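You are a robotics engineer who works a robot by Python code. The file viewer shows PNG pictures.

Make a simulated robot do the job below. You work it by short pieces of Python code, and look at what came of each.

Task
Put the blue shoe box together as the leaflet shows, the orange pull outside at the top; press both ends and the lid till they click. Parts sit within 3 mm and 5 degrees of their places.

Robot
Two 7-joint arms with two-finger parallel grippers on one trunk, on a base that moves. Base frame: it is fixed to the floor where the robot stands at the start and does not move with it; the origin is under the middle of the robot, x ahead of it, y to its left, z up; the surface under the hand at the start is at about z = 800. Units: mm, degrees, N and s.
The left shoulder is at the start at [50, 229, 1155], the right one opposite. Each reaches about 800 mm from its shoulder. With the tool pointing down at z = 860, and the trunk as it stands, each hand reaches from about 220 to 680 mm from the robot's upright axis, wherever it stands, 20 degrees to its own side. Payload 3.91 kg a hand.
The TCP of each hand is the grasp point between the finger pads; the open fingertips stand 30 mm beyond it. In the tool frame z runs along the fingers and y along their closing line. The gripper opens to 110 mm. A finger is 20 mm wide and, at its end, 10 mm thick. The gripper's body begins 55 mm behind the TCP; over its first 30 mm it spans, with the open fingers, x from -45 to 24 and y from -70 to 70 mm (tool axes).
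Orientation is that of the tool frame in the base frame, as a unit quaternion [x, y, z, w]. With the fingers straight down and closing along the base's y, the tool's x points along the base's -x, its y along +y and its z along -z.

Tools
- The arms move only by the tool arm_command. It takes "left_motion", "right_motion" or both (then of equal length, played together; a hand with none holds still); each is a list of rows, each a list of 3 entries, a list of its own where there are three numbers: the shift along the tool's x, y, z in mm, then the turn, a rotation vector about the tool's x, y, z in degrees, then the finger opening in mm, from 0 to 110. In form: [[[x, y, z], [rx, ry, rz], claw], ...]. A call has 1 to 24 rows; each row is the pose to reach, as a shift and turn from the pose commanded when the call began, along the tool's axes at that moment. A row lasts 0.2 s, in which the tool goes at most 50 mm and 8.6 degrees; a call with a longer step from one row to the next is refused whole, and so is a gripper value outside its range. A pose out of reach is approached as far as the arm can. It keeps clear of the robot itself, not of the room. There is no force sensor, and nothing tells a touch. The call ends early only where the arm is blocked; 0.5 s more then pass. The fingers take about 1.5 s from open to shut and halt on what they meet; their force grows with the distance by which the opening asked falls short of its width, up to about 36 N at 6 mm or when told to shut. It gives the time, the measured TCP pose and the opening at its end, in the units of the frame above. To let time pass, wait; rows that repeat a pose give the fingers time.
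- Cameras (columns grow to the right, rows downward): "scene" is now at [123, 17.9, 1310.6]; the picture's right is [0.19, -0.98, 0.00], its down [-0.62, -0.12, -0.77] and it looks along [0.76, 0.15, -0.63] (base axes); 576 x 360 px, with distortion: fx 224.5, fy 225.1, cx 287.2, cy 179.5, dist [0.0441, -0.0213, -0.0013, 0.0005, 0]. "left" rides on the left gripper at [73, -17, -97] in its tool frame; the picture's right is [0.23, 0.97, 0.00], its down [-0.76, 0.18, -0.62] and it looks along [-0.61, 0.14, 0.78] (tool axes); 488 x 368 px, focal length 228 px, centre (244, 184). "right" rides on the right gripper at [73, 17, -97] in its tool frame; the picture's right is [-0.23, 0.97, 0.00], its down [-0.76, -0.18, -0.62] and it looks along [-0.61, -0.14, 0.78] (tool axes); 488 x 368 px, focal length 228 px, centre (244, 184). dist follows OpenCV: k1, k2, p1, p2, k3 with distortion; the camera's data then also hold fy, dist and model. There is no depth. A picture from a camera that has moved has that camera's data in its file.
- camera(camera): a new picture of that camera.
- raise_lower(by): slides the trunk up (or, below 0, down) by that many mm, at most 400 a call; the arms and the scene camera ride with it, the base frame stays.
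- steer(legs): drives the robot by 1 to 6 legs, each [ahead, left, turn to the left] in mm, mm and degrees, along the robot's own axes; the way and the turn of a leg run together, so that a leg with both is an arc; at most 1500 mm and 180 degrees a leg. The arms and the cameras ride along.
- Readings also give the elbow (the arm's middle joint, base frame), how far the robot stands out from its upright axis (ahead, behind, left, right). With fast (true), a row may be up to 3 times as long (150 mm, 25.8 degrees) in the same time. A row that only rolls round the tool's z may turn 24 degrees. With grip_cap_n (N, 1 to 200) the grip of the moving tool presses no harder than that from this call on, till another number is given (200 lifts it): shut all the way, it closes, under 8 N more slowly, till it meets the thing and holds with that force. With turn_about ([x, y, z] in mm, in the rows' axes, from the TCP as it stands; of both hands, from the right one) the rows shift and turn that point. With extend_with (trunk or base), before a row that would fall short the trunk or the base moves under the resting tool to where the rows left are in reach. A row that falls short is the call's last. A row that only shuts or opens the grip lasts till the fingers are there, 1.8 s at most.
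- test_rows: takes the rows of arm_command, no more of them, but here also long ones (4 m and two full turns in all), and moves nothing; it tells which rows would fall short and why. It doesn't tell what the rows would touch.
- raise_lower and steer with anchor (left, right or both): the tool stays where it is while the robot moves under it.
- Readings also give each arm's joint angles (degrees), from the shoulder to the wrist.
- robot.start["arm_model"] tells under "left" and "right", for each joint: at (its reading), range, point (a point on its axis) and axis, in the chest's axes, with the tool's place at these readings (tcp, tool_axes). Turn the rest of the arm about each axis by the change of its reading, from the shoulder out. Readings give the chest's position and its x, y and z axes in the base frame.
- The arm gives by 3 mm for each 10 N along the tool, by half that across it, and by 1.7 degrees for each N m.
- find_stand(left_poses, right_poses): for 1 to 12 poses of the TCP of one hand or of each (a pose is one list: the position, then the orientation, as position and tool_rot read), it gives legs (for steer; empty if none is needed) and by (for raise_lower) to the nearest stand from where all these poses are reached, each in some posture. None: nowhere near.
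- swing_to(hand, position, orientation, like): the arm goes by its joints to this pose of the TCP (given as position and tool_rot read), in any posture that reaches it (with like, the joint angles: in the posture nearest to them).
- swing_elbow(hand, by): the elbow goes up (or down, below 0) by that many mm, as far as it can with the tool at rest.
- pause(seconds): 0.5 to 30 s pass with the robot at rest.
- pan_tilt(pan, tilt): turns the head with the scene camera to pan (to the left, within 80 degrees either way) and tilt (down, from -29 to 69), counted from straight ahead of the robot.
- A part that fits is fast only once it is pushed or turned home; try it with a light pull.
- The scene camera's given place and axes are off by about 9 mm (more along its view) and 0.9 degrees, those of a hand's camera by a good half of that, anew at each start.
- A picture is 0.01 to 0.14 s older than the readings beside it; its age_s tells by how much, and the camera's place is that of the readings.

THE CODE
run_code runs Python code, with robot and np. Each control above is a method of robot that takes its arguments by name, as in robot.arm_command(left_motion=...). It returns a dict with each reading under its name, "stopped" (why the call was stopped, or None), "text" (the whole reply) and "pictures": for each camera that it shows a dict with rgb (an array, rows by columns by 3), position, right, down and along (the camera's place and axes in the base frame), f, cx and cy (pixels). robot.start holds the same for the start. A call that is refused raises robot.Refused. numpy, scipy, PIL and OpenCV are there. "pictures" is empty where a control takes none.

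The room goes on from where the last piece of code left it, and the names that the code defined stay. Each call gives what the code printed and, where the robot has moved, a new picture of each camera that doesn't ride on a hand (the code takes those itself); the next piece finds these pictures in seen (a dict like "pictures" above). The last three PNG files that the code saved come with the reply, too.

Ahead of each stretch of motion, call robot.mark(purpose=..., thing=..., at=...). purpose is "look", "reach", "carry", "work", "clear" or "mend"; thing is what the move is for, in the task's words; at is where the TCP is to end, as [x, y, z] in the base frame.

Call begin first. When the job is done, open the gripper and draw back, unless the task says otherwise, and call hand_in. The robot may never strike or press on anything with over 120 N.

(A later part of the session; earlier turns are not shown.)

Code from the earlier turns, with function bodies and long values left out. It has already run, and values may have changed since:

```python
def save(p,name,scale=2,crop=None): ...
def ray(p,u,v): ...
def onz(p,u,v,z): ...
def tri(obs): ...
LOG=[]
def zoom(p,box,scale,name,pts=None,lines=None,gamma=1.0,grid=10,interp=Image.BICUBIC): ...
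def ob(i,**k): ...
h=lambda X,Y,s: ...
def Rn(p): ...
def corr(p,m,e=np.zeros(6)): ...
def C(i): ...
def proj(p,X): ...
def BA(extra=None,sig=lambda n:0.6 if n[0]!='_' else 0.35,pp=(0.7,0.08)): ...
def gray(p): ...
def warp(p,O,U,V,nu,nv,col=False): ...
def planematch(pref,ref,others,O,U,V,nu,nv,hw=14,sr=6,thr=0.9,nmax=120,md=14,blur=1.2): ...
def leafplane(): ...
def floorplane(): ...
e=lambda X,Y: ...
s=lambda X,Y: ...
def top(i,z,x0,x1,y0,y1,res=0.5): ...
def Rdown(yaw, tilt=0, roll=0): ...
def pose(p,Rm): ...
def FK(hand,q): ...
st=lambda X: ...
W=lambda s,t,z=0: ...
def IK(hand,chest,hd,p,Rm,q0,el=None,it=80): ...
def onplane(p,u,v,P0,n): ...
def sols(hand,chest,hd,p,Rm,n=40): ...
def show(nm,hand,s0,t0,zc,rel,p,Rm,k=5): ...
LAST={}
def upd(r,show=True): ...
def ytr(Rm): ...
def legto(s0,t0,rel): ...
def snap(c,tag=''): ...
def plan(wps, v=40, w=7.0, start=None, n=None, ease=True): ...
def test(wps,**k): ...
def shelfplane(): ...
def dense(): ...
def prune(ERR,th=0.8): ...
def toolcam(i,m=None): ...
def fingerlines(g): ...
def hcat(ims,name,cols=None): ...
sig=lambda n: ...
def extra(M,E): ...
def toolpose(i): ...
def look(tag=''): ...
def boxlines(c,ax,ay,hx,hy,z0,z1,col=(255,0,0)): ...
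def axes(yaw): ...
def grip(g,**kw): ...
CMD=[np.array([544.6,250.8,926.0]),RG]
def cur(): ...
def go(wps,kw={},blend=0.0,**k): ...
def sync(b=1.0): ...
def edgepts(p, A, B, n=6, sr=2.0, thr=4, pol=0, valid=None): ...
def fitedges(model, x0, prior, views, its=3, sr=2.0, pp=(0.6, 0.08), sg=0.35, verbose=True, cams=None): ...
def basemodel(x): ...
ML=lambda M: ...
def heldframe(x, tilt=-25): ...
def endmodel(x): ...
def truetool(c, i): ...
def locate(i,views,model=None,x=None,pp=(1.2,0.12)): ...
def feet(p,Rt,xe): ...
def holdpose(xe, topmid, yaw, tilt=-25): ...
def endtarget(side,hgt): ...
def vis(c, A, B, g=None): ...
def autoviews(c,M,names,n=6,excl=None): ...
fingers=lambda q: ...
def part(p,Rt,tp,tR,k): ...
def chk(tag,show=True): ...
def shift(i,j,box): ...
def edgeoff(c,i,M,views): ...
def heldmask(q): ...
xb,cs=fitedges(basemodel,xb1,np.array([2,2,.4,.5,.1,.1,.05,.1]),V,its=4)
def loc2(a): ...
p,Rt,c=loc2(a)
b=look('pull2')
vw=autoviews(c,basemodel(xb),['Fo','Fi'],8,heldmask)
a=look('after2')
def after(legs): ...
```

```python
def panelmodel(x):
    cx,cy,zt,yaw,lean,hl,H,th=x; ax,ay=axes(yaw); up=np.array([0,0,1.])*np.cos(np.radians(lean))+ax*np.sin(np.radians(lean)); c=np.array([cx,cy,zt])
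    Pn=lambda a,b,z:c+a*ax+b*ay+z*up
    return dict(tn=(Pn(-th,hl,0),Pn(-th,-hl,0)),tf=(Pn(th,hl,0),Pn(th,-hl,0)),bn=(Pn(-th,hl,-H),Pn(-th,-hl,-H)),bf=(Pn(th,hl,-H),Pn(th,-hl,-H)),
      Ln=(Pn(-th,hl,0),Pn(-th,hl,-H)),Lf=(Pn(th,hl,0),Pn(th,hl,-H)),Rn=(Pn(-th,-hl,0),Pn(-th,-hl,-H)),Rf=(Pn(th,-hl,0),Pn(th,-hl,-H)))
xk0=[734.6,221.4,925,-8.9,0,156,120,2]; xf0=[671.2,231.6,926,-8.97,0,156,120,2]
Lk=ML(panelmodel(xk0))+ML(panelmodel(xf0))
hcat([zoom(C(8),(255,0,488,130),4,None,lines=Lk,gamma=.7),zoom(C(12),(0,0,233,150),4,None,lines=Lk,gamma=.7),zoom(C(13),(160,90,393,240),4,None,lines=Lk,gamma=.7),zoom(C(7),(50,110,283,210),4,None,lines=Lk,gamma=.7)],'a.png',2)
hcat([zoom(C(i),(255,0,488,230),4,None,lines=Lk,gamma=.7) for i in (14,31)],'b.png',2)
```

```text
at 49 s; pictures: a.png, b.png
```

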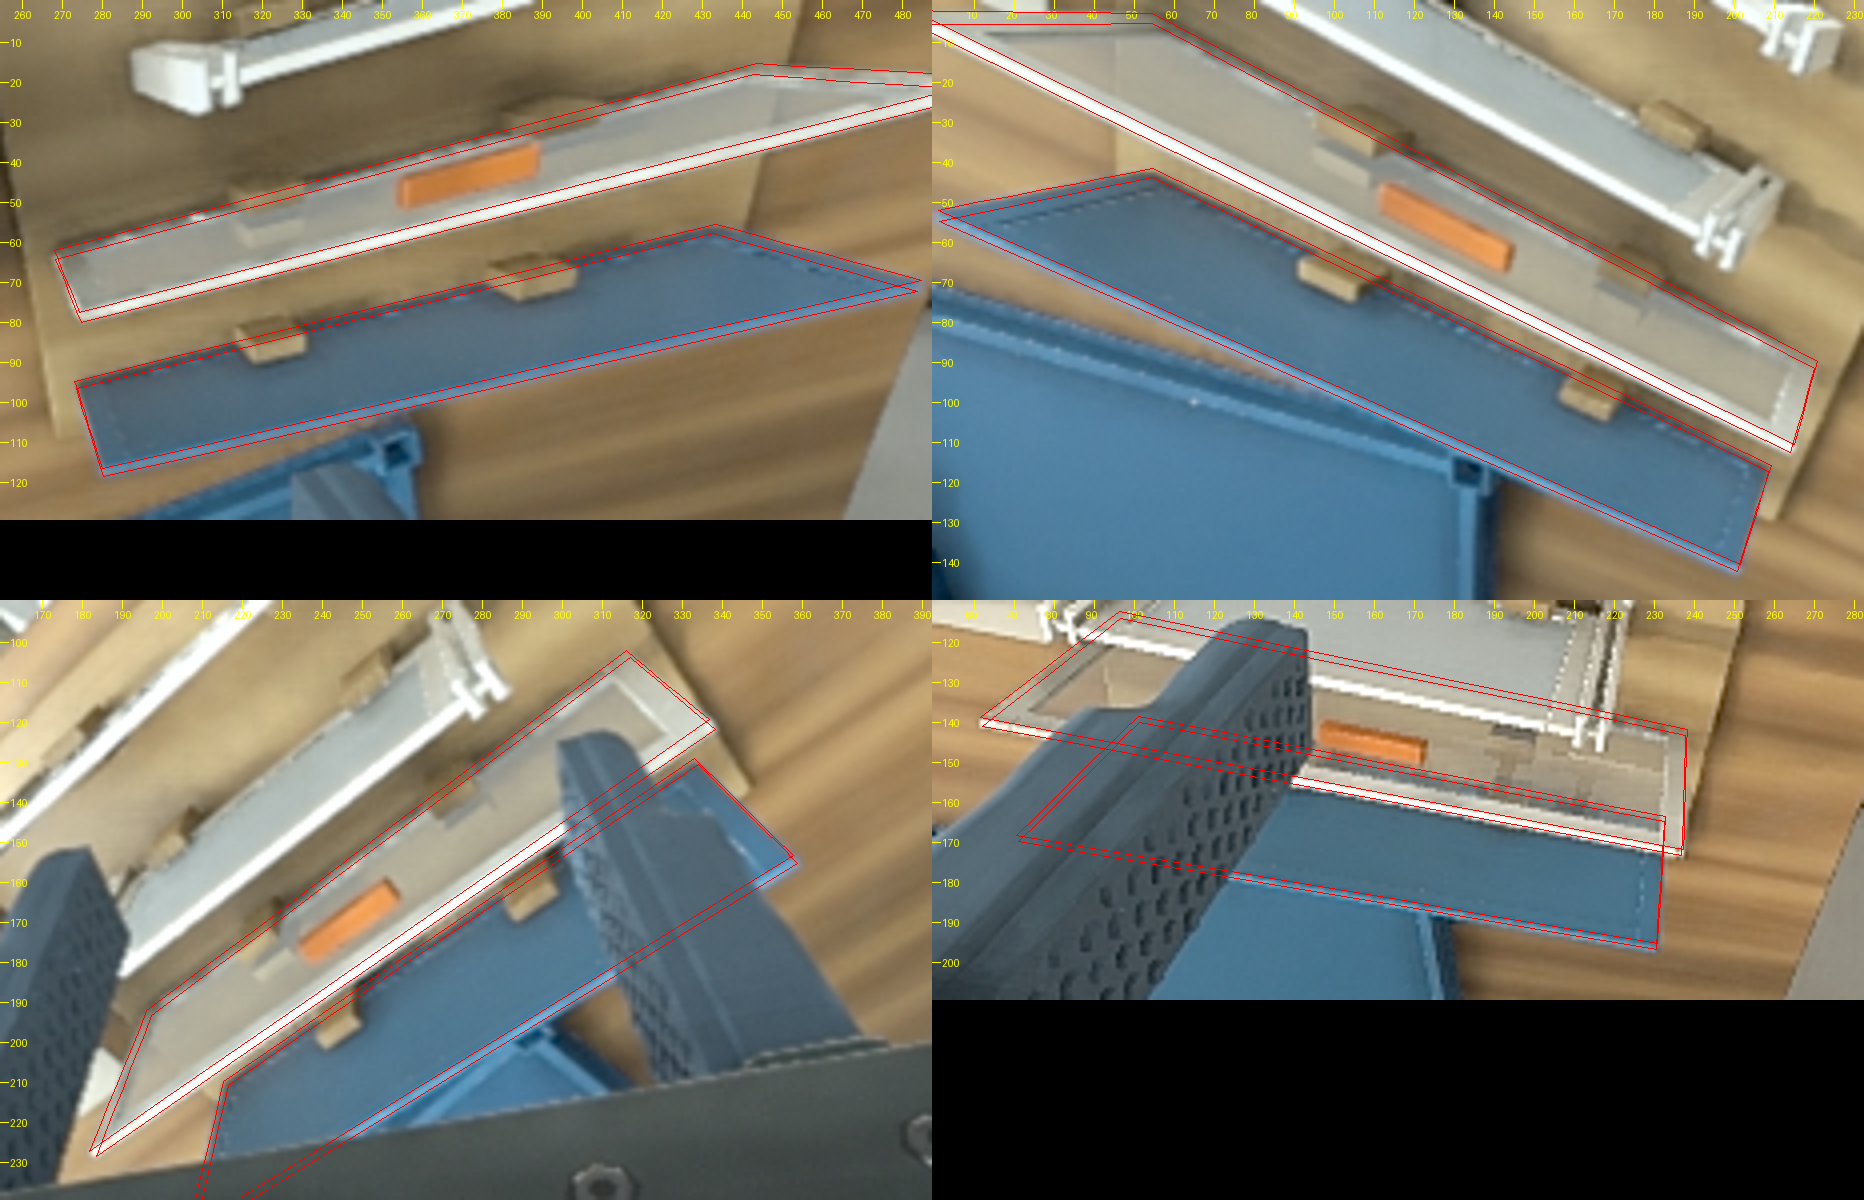

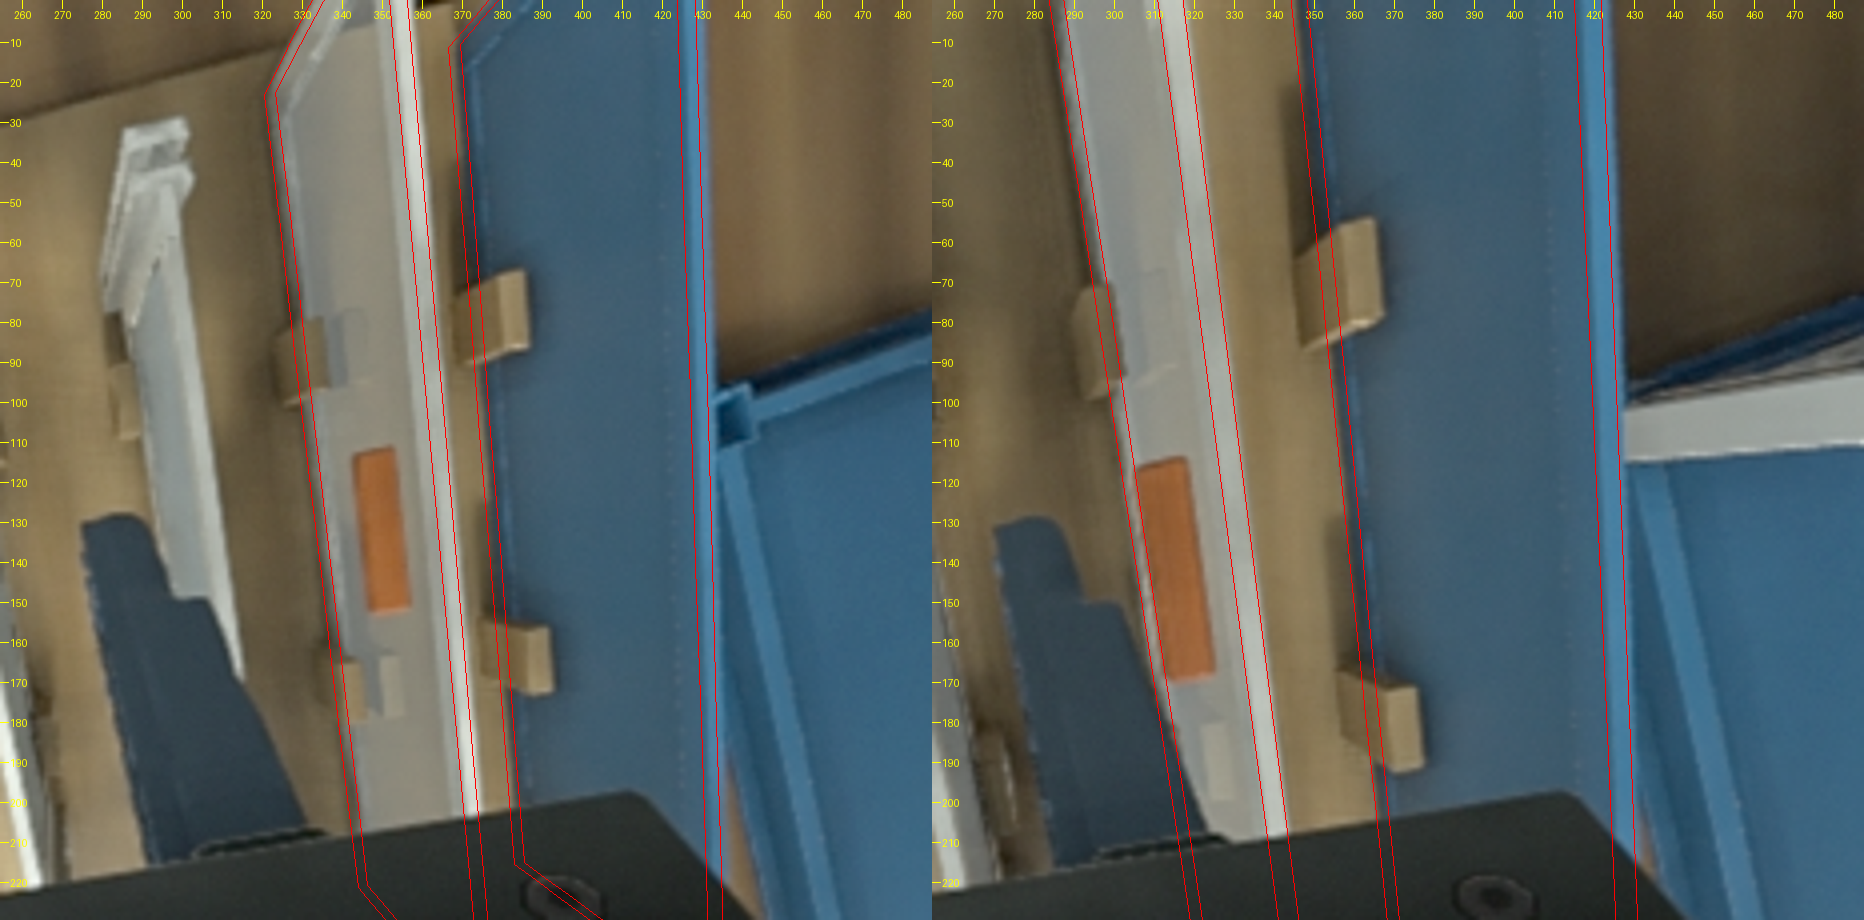

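```python
xk0[0]+=.7; xk0[3]=-9.1
Vk={8:[('tf',.02,.98,6),('bn',.02,.2,1),('bn',.42,.6,2),('bn',.8,.98,1),('Ln',.1,.9,2),('Rf',.1,.9,2)],
    12:[('tf',.02,.25,2),('tf',.6,.95,3),('bn',.02,.2,1),('bn',.42,.6,2),('bn',.8,.98,1),('Lf',.1,.9,2),('Rn',.1,.9,2)],
    13:[('Lf',.1,.9,2),('Rn',.5,.95,2),('bn',.42,.6,2),('bn',.8,.95,1)],
    14:[('tf',.1,.35,3),('tn',.1,.8,5),('bn',.03,.2,2),('bn',.42,.6,2),('Ln',.87,.99,1)],
    31:[('tf',.25,.42,3),('tn',.25,.7,5),('bn',.05,.2,2),('bn',.42,.6,2)],
    7:[('Lf',.05,.65,2),('tf',.02,.25,2)]}
xk,_=fitedges(panelmodel,xk0,np.array([2,2,2,.5,.5,2,3,.2]),Vk,its=4)
Vf={8:[('tf',.15,.98,6),('tn',.15,.98,6),('Rf',.1,.9,2),('Ln',.5,.9,1)],12:[('tf',.02,.9,6),('tn',.02,.9,6),('Lf',.1,.9,2)],13:[('tf',.25,.98,6),('tn',.25,.98,6),('Lf',.1,.9,2),('Rn',.1,.9,2),('bn',.02,.2,1)],
    14:[('tf',.1,.8,5),('tn',.1,.8,5),('bn',.03,.2,2),('Ln',.7,.99,1)],31:[('tf',.25,.7,5),('tn',.25,.7,5),('bn',.05,.2,2)],7:[('Lf',.05,.9,2),('Rn',.02,.5,2),('tf',.02,.4,3)]}
xf,_=fitedges(panelmodel,xf0,np.array([2,2,2,.5,.5,2,3,.2]),Vf,its=4)
fing40=lambda q:(q[:,1]>122)&(((q[:,0]>150)&(q[:,0]<222))|((q[:,0]>264)&(q[:,0]<335)))
xb2=xb.copy()
xb,cs=fitedges(basemodel,xb2,np.array([2,2,.4,.5,.1,.05,.05,.1]),{41:autoviews(C(41),basemodel(xb),['Fo','Fi','No','Ni'],8,fing40)},its=4)
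```

```text
x [735.73, 222.05, 925.25, -9.06, 0.12, 155.93, 119.3, 2.06] 
sd [0.7, 0.49, 1.09, 0.08, 0.3, 0.45, 1.49, 0.07]
 pic 8 [-0.16, -0.02, 0.06, 0.0, 0.01, 0.02] {'tf': (6, -0.0), 'bn': (4, 0.06), 'Ln': (2, -0.12), 'Rf': (2, 0.08)}
 pic 12 [-0.3, 0.23, -0.19, 0.04, 0.05, -0.01] {'tf': (2, -0.09), 'bn': (4, 0.0), 'Lf': (2, -0.05), 'Rn': (2, -0.01)}
 pic 13 [0.27, 0.11, -0.0, 0.01, -0.03, 0.03] {'Lf': (2, 0.01), 'Rn': (2, -0.12)}
 pic 14 [0.01, -0.03, 0.07, 0.01, 0.01, -0.02] {'tf': (2, 0.0), 'tn': (4, 0.02), 'bn': (4, -0.04), 'Ln': (1, 0.02)}
 pic 31 [0.13, -0.02, 0.02, 0.0, -0.02, 0.0] {'tf': (2, -0.01), 'tn': (5, 0.02), 'bn': (3, 0.16)}
 pic 7 [0.02, -0.32, 0.02, -0.04, -0.0, -0.03] {'Lf': (2, 0.14), 'tf': (2, 0.01)}
x [671.57, 231.64, 926.46, -9.0, -0.3, 157.23, 115.47, 2.06] 
sd [0.53, 0.48, 1.21, 0.07, 0.26, 0.45, 1.99, 0.06]
 pic 8 [-0.06, 0.06, 0.05, 0.02, 0.01, 0.01] {'tf': (6, -0.04), 'tn': (6, 0.02), 'Rf': (2, 0.01), 'Ln': (1, -0.16)}
 pic 12 [-0.38, 0.3, -0.16, 0.04, 0.05, -0.0] {'tf': (6, -0.05), 'tn': (1, 0.08), 'Lf': (2, -0.08)}
 pic 13 [0.12, -0.06, -0.2, 0.0, -0.0, 0.04] {'tf': (6, -0.04), 'Lf': (2, 0.11), 'Rn': (2, -0.31), 'bn': (1, -0.22)}
 pic 14 [0.08, -0.12, 0.07, -0.01, 0.01, -0.01] {'tf': (5, -0.01), 'tn': (5, -0.0), 'bn': (2, -0.63), 'Ln': (1, 0.09)}
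 pic 31 [0.16, -0.03, -0.01, -0.0, -0.04, -0.03] {'tf': (5, 0.02), 'tn': (5, -0.12), 'bn': (1, 0.52)}
 pic 7 [0.06, -0.16, 0.2, -0.02, -0.02, -0.03] {'Lf': (1, -0.03), 'Rn': (2, 0.08), 'tf': (3, 0.07)}
x [910.68, 59.38, 820.57, 0.88, 103.15, 158.24, 4.14, 10.4] 
sd [0.76, 2.0, 0.36, 0.1, 0.09, 0.05, 0.05, 0.1]
 pic 41 [0.04, 0.0, 0.02, -0.0, -0.01, -0.01] {'Fo': (8, 0.11), 'Fi': (8, -0.13), 'No': (4, 0.11), 'Ni': (4, -0.11)}
at 49 s; pictures: none, as the robot has not moved
```

```python
sync(0.5)
TL=-22; OFF=65
ax,ay=axes(xk[3]); gk=np.array([xk[0],xk[1],xk[2]-9])+OFF*ay; RG=Rdown(270+xk[3],TL); print(gk)
wp=[([805,160,1035],Rdown(232,-23),36),(gk+[0,0,62],RG,32)]
test(wp+[(gk,RG,22),(gk+[0,0,160],RG,0)])
robot.mark(purpose='reach',thing='blue back panel',at=gk.round().tolist())
go(wp,blend=.5); a=look('pre3')
hcat([zoom(C(a),(170,0,400,230),4,None,lines=ML(panelmodel(xk)),gamma=.7),zoom(C(a),(170,0,400,230),4,None,gamma=.7)],'a.png')
```

```text
CMD [ 882.1  -42.9 1040.4] [194.64, -25.19, 0.29]
[746.  286.2 916.3]
24 every row is in reach
stopped None t 51.5 | R [745.8, 287.5, 978.0] ypr [260.93, -21.8, 0.34] gap 32.2 q [73.0, 51.9, -87.6, 86.8, -93.8, 57.3, -15.6] elbow(s,t,z) [ 160.8 -555.  1217.2] base [149.1, 213.0, 31.9] chest z 1278.1
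   rows 11 off [-0.2  1.3 -0.3] [-0.15, 0.35, 0.12]
   pic 42 cam-derived tcp [746.2 287.5 980. ] [260.96, -22.06, 0.35]
at 52 s; pictures: scene, a.png
```

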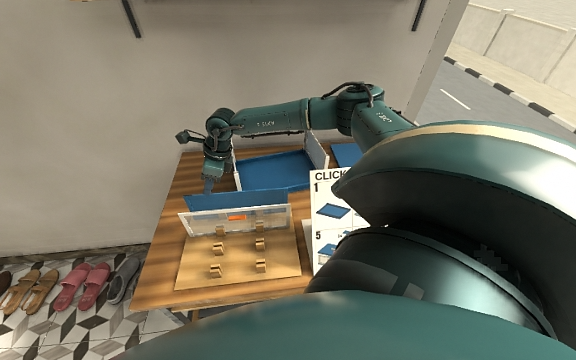

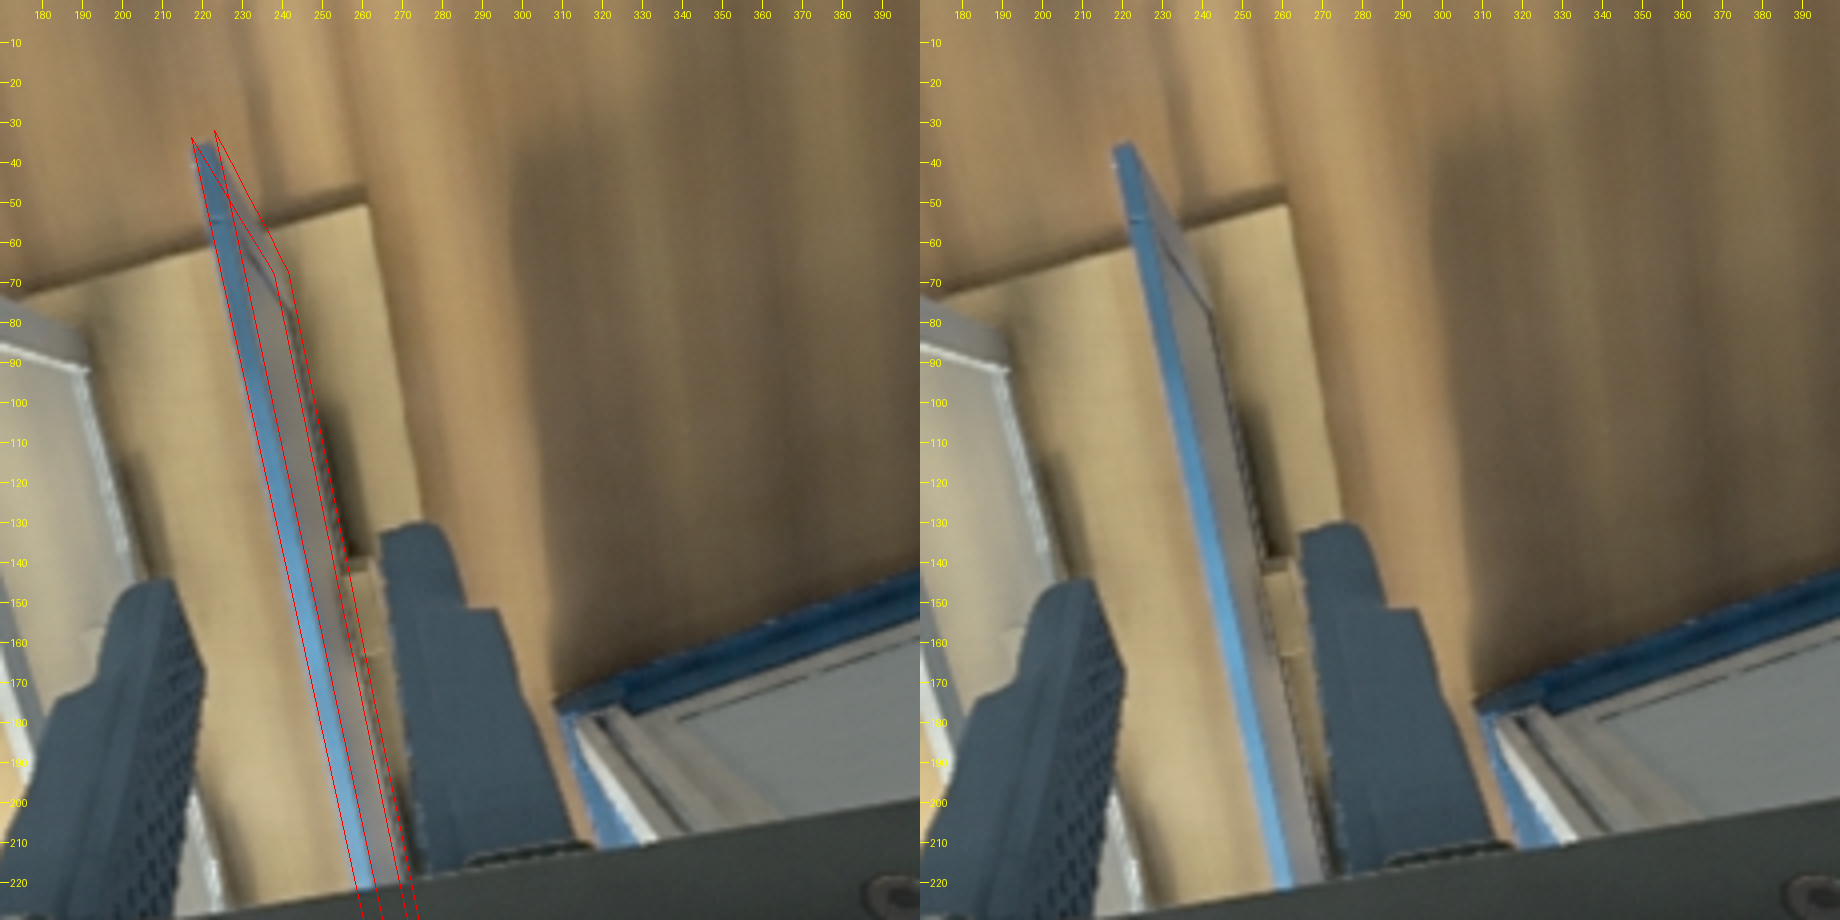

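```python
sync(0.5)
go([(gk,RG,20)],blend=.3); a=look('pre3b'); grip(0); b=look('grip3')
def pmodel(x):
    o,F=heldframe(x,TL); th,H,hl=x[6:9]; Pn=lambda a,b,z:o+F@np.array([a,b,z])
    return dict(topm=(Pn(hl,-th,0),Pn(OFF,-th,0)),topp=(Pn(hl,th,0),Pn(OFF,th,0)),bot=(Pn(hl,th,-H),Pn(0,th,-H)),
      v=(Pn(hl,th,0),Pn(hl,th,-H)))
xp0=[-OFF-1.5,0.25,9,0,0,0,2.06,119.5,155.7]
hcat([zoom(C(a),(170,0,330,200),5,None,lines=ML(panelmodel(xk)),gamma=.7),zoom(toolcam(b),(170,0,330,200),5,None,lines=ML(pmodel(xp0)),gamma=.7)],'a.png')
```

```text
CMD [745.9 287.2 978.6] [260.94, -21.94, 0.26]
stopped None t 52.6 | R [745.2, 285.7, 916.2] ypr [260.94, -22.01, -0.14] gap 20.4 q [66.6, 49.0, -88.9, 81.2, -96.0, 50.3, -18.2] elbow(s,t,z) [ 157.3 -550.3 1193.6] base [149.1, 213.0, 31.9] chest z 1278.1
   rows 3 off [-0.8 -0.5 -0.1] [-0.01, -0.13, -0.05]
   pic 43 cam-derived tcp [745.  285.1 916.6] [260.97, -22.03, 0.02]
stopped None t 53.3 | R [745.2, 285.6, 916.3] ypr [260.94, -22.01, -0.14] gap 3.4 q [66.6, 49.0, -88.9, 81.3, -96.0, 50.3, -18.2] elbow(s,t,z) [ 154.3 -550.1 1192.5] base [149.1, 213.0, 31.9] chest z 1278.1
   pic 44 cam-derived tcp [745.  285.  916.7] [260.96, -22.04, 0.01]
at 53 s; pictures: scene, a.png
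```

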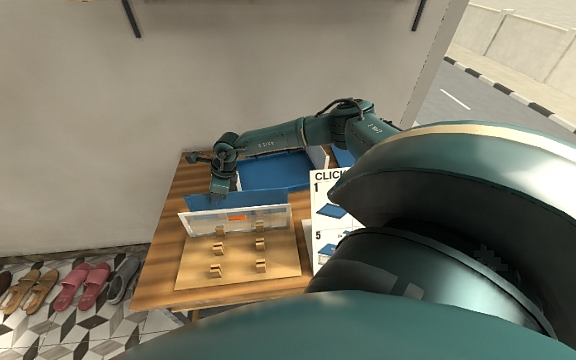

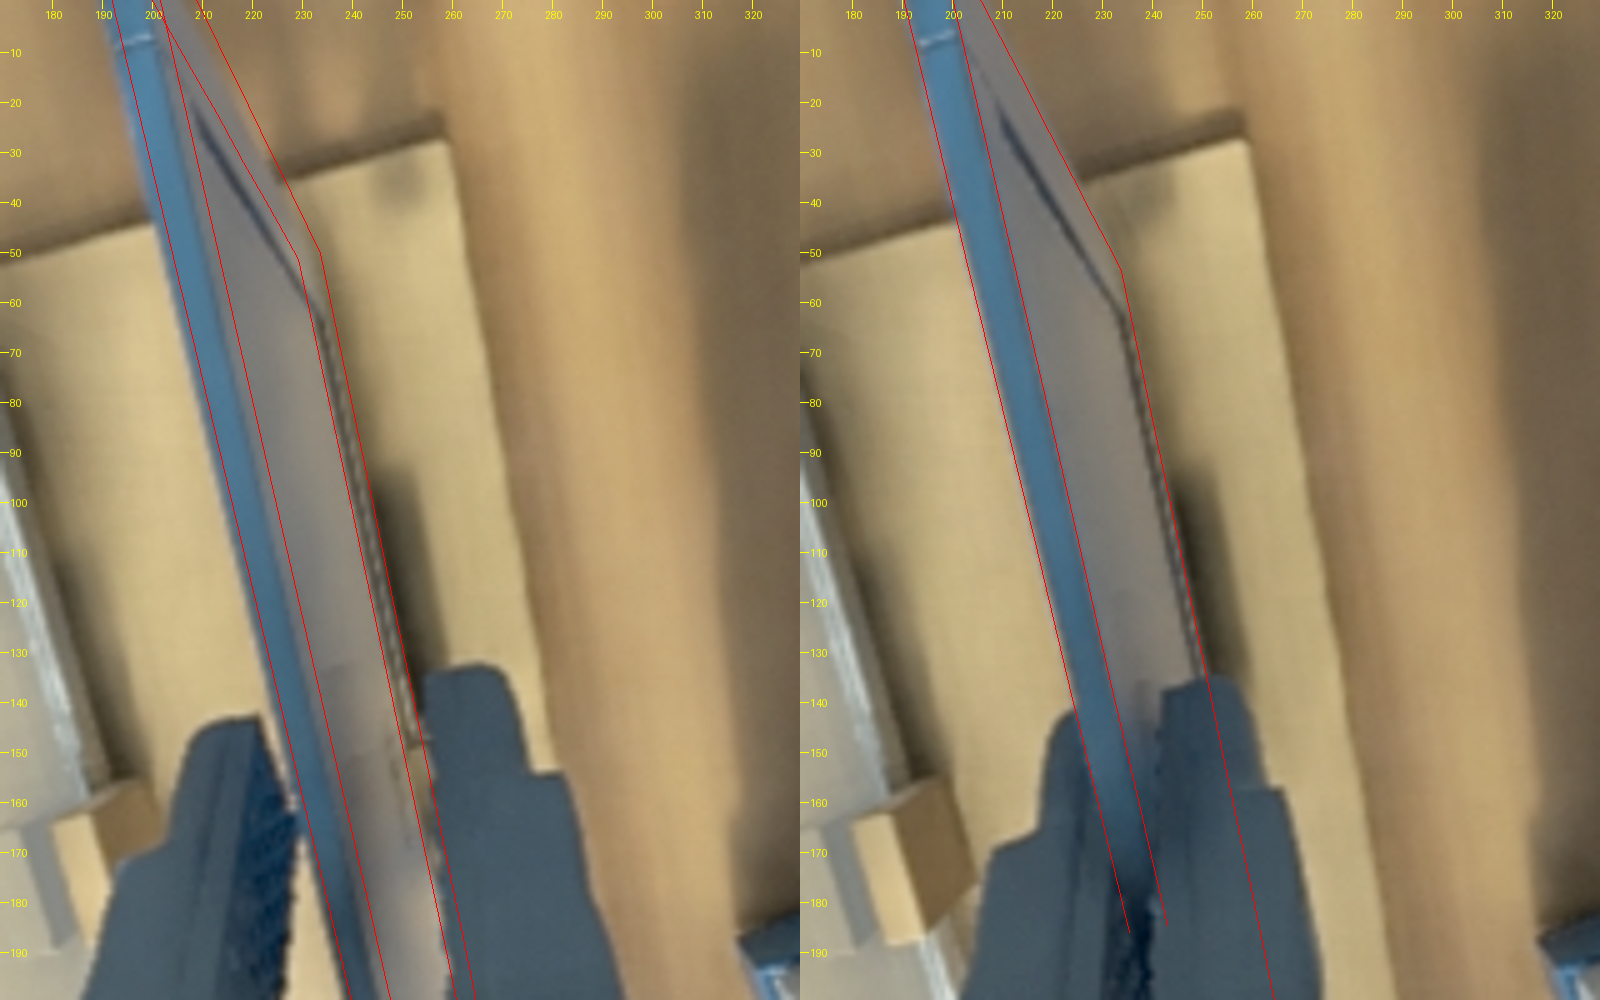

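```python
robot.mark(purpose='carry',thing='blue back panel',at=[1013,125,930])
go([(CMD[0]+[0,0,45],CMD[1],0),(CMD[0]+[3,0,135],CMD[1],0),([800,255,1072],Rdown(264,TL),0)],blend=.5); a=look('lift3')
leg=legto(-270,-365,77.5); print(leg)
r=upd(robot.steer(legs=[leg],anchor='right')); print(r['text']); print(st(LAST['robot x, y, heading'][:2]+[0]))
b=look('standB')
hcat([zoom(toolcam(i),(150,0,488,230),3,None,lines=ML(pmodel(xp0)),gamma=.7) for i in (a,b)],'a.png',1)
```

```text
stopped None t 55.0 | R [797.9, 253.1, 1074.1] ypr [264.07, -22.13, -0.08] gap 3.3 q [80.5, 54.5, -81.1, 79.2, -84.9, 70.5, -29.6] elbow(s,t,z) [ 165.4 -567.  1249.3] base [149.1, 213.0, 31.9] chest z 1281.4
   rows 6 off [-2.1 -1.9  2.1] [0.12, -0.09, 0.04]
   pic 45 cam-derived tcp [ 796.7  253.6 1073.9] [264.07, -22.2, -0.09]
[32.96206141452841, -49.62260301953645, 37.050000000000004]
stopped None t 60.6 | R [798.0, 249.8, 1075.7] ypr [263.66, -21.95, 0.32] gap 3.3 q [76.0, 124.2, -88.7, 117.3, -77.7, 57.2, -25.9] elbow(s,t,z) [ 194.  -574.  1317.9] base [208.3, 206.4, 68.8] chest z 1276.8
time_s: 60.6
left_position: [108.9, 609.5, 1191.0]
left_tool_rot: [-0.565, 0.825, 0.0, 0.0]
left_finger_gap: 110.1
left_joint angles: [-26.6, 127.5, 38.5, 127.0, 120.4, -75.2, 53.9]
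left_elbow: [-170.1, 514.4, 1448.0]
right_position: [798.0, 249.8, 1075.7]
right_tool_rot: [0.731, 0.655, 0.14, -0.129]
right_finger_gap: 3.3
right_joint angles: [76.0, 124.2, -88.7, 117.3, -77.7, 57.2, -25.9]
right_elbow: [635.1, -68.8, 1317.9]
trunk travel left (down, up): [-497.0, 6.0]
robot x, y, heading: [208.3, 206.4, 68.8]
stands out: [388.0, 295.0, 540.0, 603.0]
chest position: [210.6, 206.0, 1276.8]
chest axes: [[0.3611, 0.9325, -0.0003], [-0.9325, 0.3611, -0.0003], [-0.0001, 0.0004, 1.0]]
head pan, tilt: [-47.0, 44.0]
[-269.  -365.4    0. ]
   pic 46 cam-derived tcp [ 798.5  250.7 1073.5] [263.74, -22.1, 0.39]
at 61 s; pictures: scene, a.png
```

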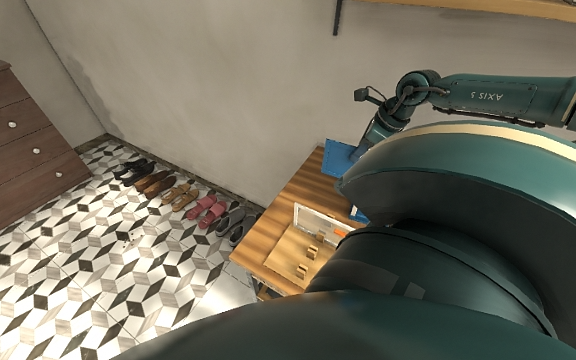

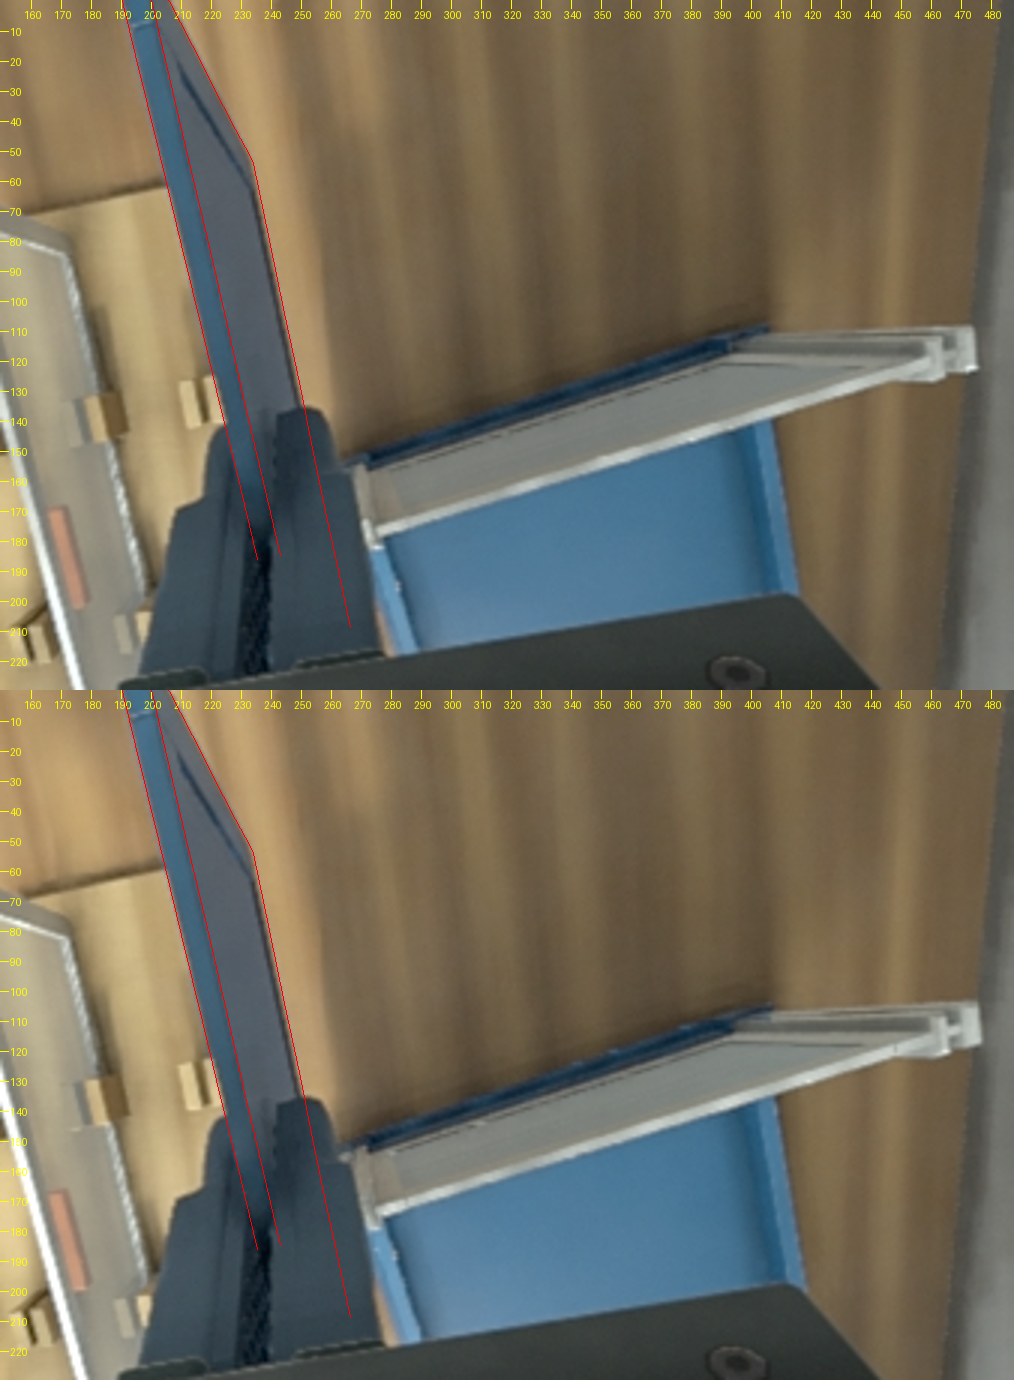

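```python
print('shelf back edge s',st(onz(C(41),400,17,798)),st(onz(C(41),480,30,798)),st(onz(C(34),200,15,798)))
r=upd(robot.raise_lower(by=-90,anchor='right')); a=look('standB2'); sync(1)
ax,ay=axes(xb[3]); RP=Rdown(270+xb[3],TL)
gb=xb[:3]+xb[4]*ax+(OFF+1.5)*ay+np.array([0,0,119.5-9]); print(gb)
test([([920,170,1078],Rdown(268,TL),0),(gb+[0,0,140],RP,0),(gb+[0,0,-8],RP,0)])
test([([920,170,1078],Rdown(268,TL),0),(gb+[8,0,140],RP,0),(gb+[8,0,-8],RP,0)])
test([([920,170,1078],Rdown(268,TL),0),(gb+[14,0,140],RP,0),(gb+[14,0,-8],RP,0)])
```

```text
shelf back edge s [ 637.5 -658.2  798. ] [ 637.7 -759.9  798. ] [ 642.5 -424.   798. ]
stopped None t 62.5 | R [797.9, 250.1, 1074.9] ypr [263.68, -22.03, 0.24] gap 3.3 q [76.8, 125.6, -72.3, 116.3, -71.0, 72.6, -24.0] elbow(s,t,z) [ 188.6 -582.6 1231.2] base [208.3, 206.4, 68.8] chest z 1189.7
   pic 47 cam-derived tcp [ 798.   248.2 1074.3] [263.66, -22.06, 0.35]
CMD [ 797.9  249.1 1074.6] [263.67, -22.05, 0.31]
[1012.8  127.5  931.1]
13 every row is in reach
13 every row is in reach
13 every row is in reach
at 63 s; pictures: scene
```

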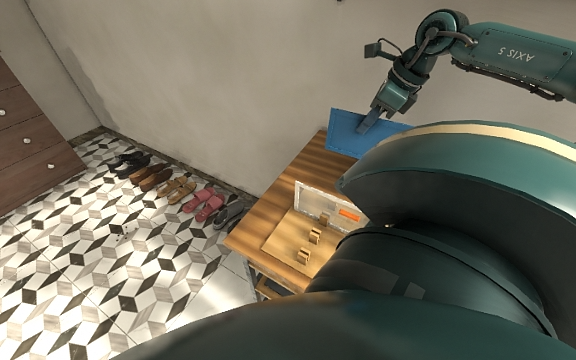

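```python
go([([920,175,1076],Rdown(268,TL),0),(gb+[0,-1,140],RP,0)],blend=.5); a=look('above3')
def posts(x,ztop=119.5):
    ax,ay=axes(x[3]); L=[]
    for sa in (1,-1):
        for sb in (1,-1):
            c=x[:3]+sa*x[4]*ax+sb*x[5]*ay; L+=boxlines(c,ax,ay,7,7,x[2],x[2]+ztop,(0,255,0))
    return L
zoom(C(a),(0,0,488,260),4,'a.png',lines=ML(basemodel(xb))+posts(xb),grid=20)
hcat([zoom(toolcam(a),(205,30,275,110),12,None,lines=ML(pmodel(xp0)),grid=5),zoom(C(a),(205,30,275,110),12,None,grid=5)],'b.png')
```

```text
stopped None t 64.6 | R [1013.3, 127.2, 1070.5] ypr [270.84, -21.94, -0.08] gap 3.3 q [72.0, 99.8, -62.9, 39.6, -73.6, 94.6, -79.4] elbow(s,t,z) [ 262.8 -464.9 1203.3] base [208.3, 206.4, 68.8] chest z 1184.6
   rows 8 off [ 0.5  0.7 -0.6] [-0.06, -0.08, -0.07]
   pic 48 cam-derived tcp [1013.5  127.6 1068.2] [270.87, -21.89, -0.15]
at 65 s; pictures: scene, a.png, b.png
```

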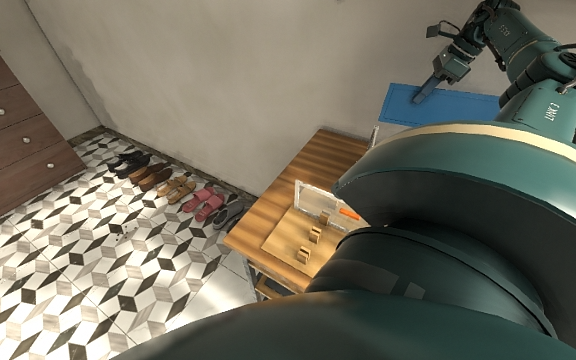

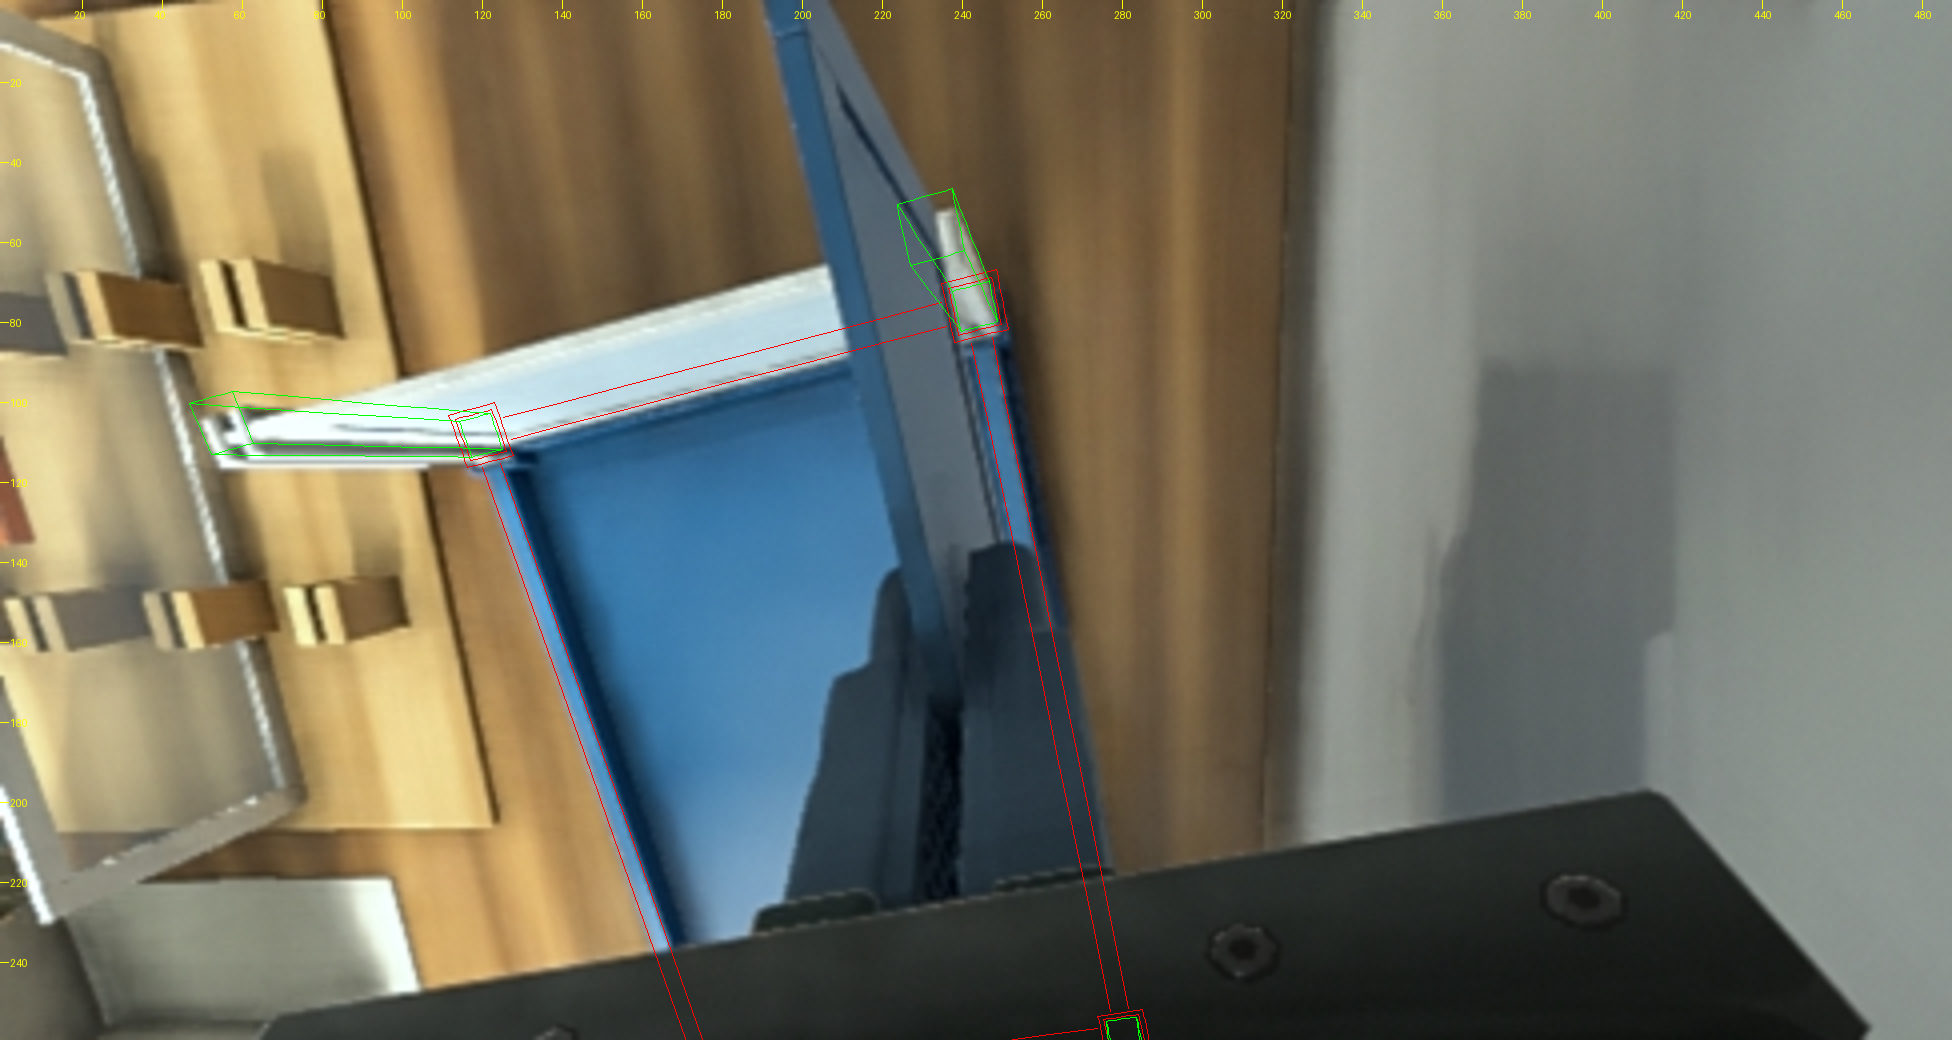

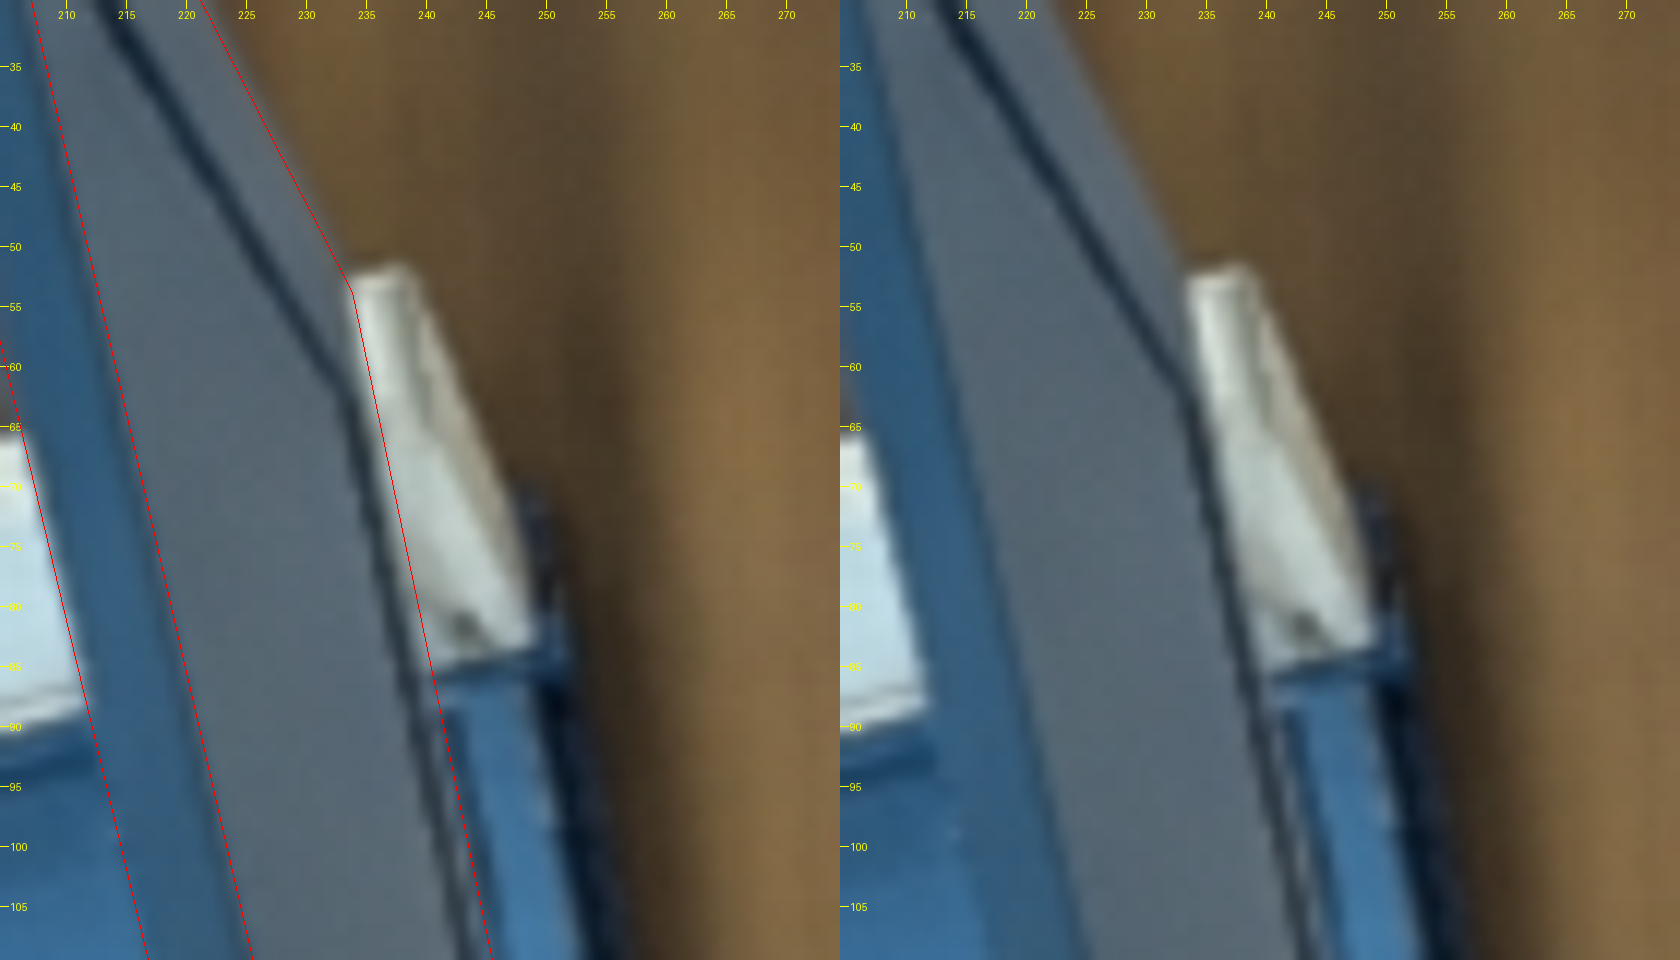

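```python
def boxmodel(x):
    M=basemodel(x[:8]); cx,cy,zt,yaw,hx,hy=x[:6]; Ht,lL,lR,pw=x[8:12]; ax,ay=axes(yaw); c=np.array([cx,cy,zt]); Z=np.array([0,0,1.])
    for b,sb,ln in (('L',1,lL),('R',-1,lR)):
        Pn=lambda a,d,z:c+a*ax+(sb*hy+d+ln*z/Ht)*ay+z*Z
        M[b+'t+']=(Pn(hx-9,2.1,Ht),Pn(-hx+9,2.1,Ht)); M[b+'t-']=(Pn(hx-9,-2.1,Ht),Pn(-hx+9,-2.1,Ht))
        M[b+'b+']=(Pn(hx-12,2.1,0),Pn(-hx+12,2.1,0)); M[b+'b-']=(Pn(hx-12,-2.1,0),Pn(-hx+12,-2.1,0))
        for a,sa in (('F',1),('N',-1)):
            for nx_,sx in (('+',1),('-',-1)):
                for ny_,sy in (('+',1),('-',-1)):
                    M[a+b+'v'+nx_+ny_]=(Pn(sa*hx+sx*pw,sy*pw,Ht),Pn(sa*hx+sx*pw,sy*pw,0))
                M[a+b+'fl'+nx_]=(Pn(sa*hx+sx*pw,pw,Ht),Pn(sa*hx+sx*pw,-pw,Ht))
                M[a+b+'fi'+nx_]=(Pn(sa*hx+sx*3.5,pw,Ht),Pn(sa*hx+sx*3.5,-pw,Ht))
                M[a+b+'e+'+nx_]=(Pn(sa*hx+sx*pw,pw,Ht),Pn(sa*hx+sx*3.5,pw,Ht))
                M[a+b+'e-'+nx_]=(Pn(sa*hx+sx*pw,-pw,Ht),Pn(sa*hx+sx*3.5,-pw,Ht))
    return M
xB=np.r_[xb,119.5,0,0,7.1]; xB[1]-=3.0
hcat([zoom(C(41),(0,0,350,230),5,None,lines=ML(boxmodel(xB)),grid=20)],'a.png')
hcat([zoom(C(47),(255,95,488,215),7,None,lines=ML(boxmodel(xB)),grid=20),zoom(C(48),(35,40,268,160),7,None,lines=ML(boxmodel(xB)),grid=20)],'b.png',1)
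```

```text
at 65 s; pictures: a.png, b.png
```

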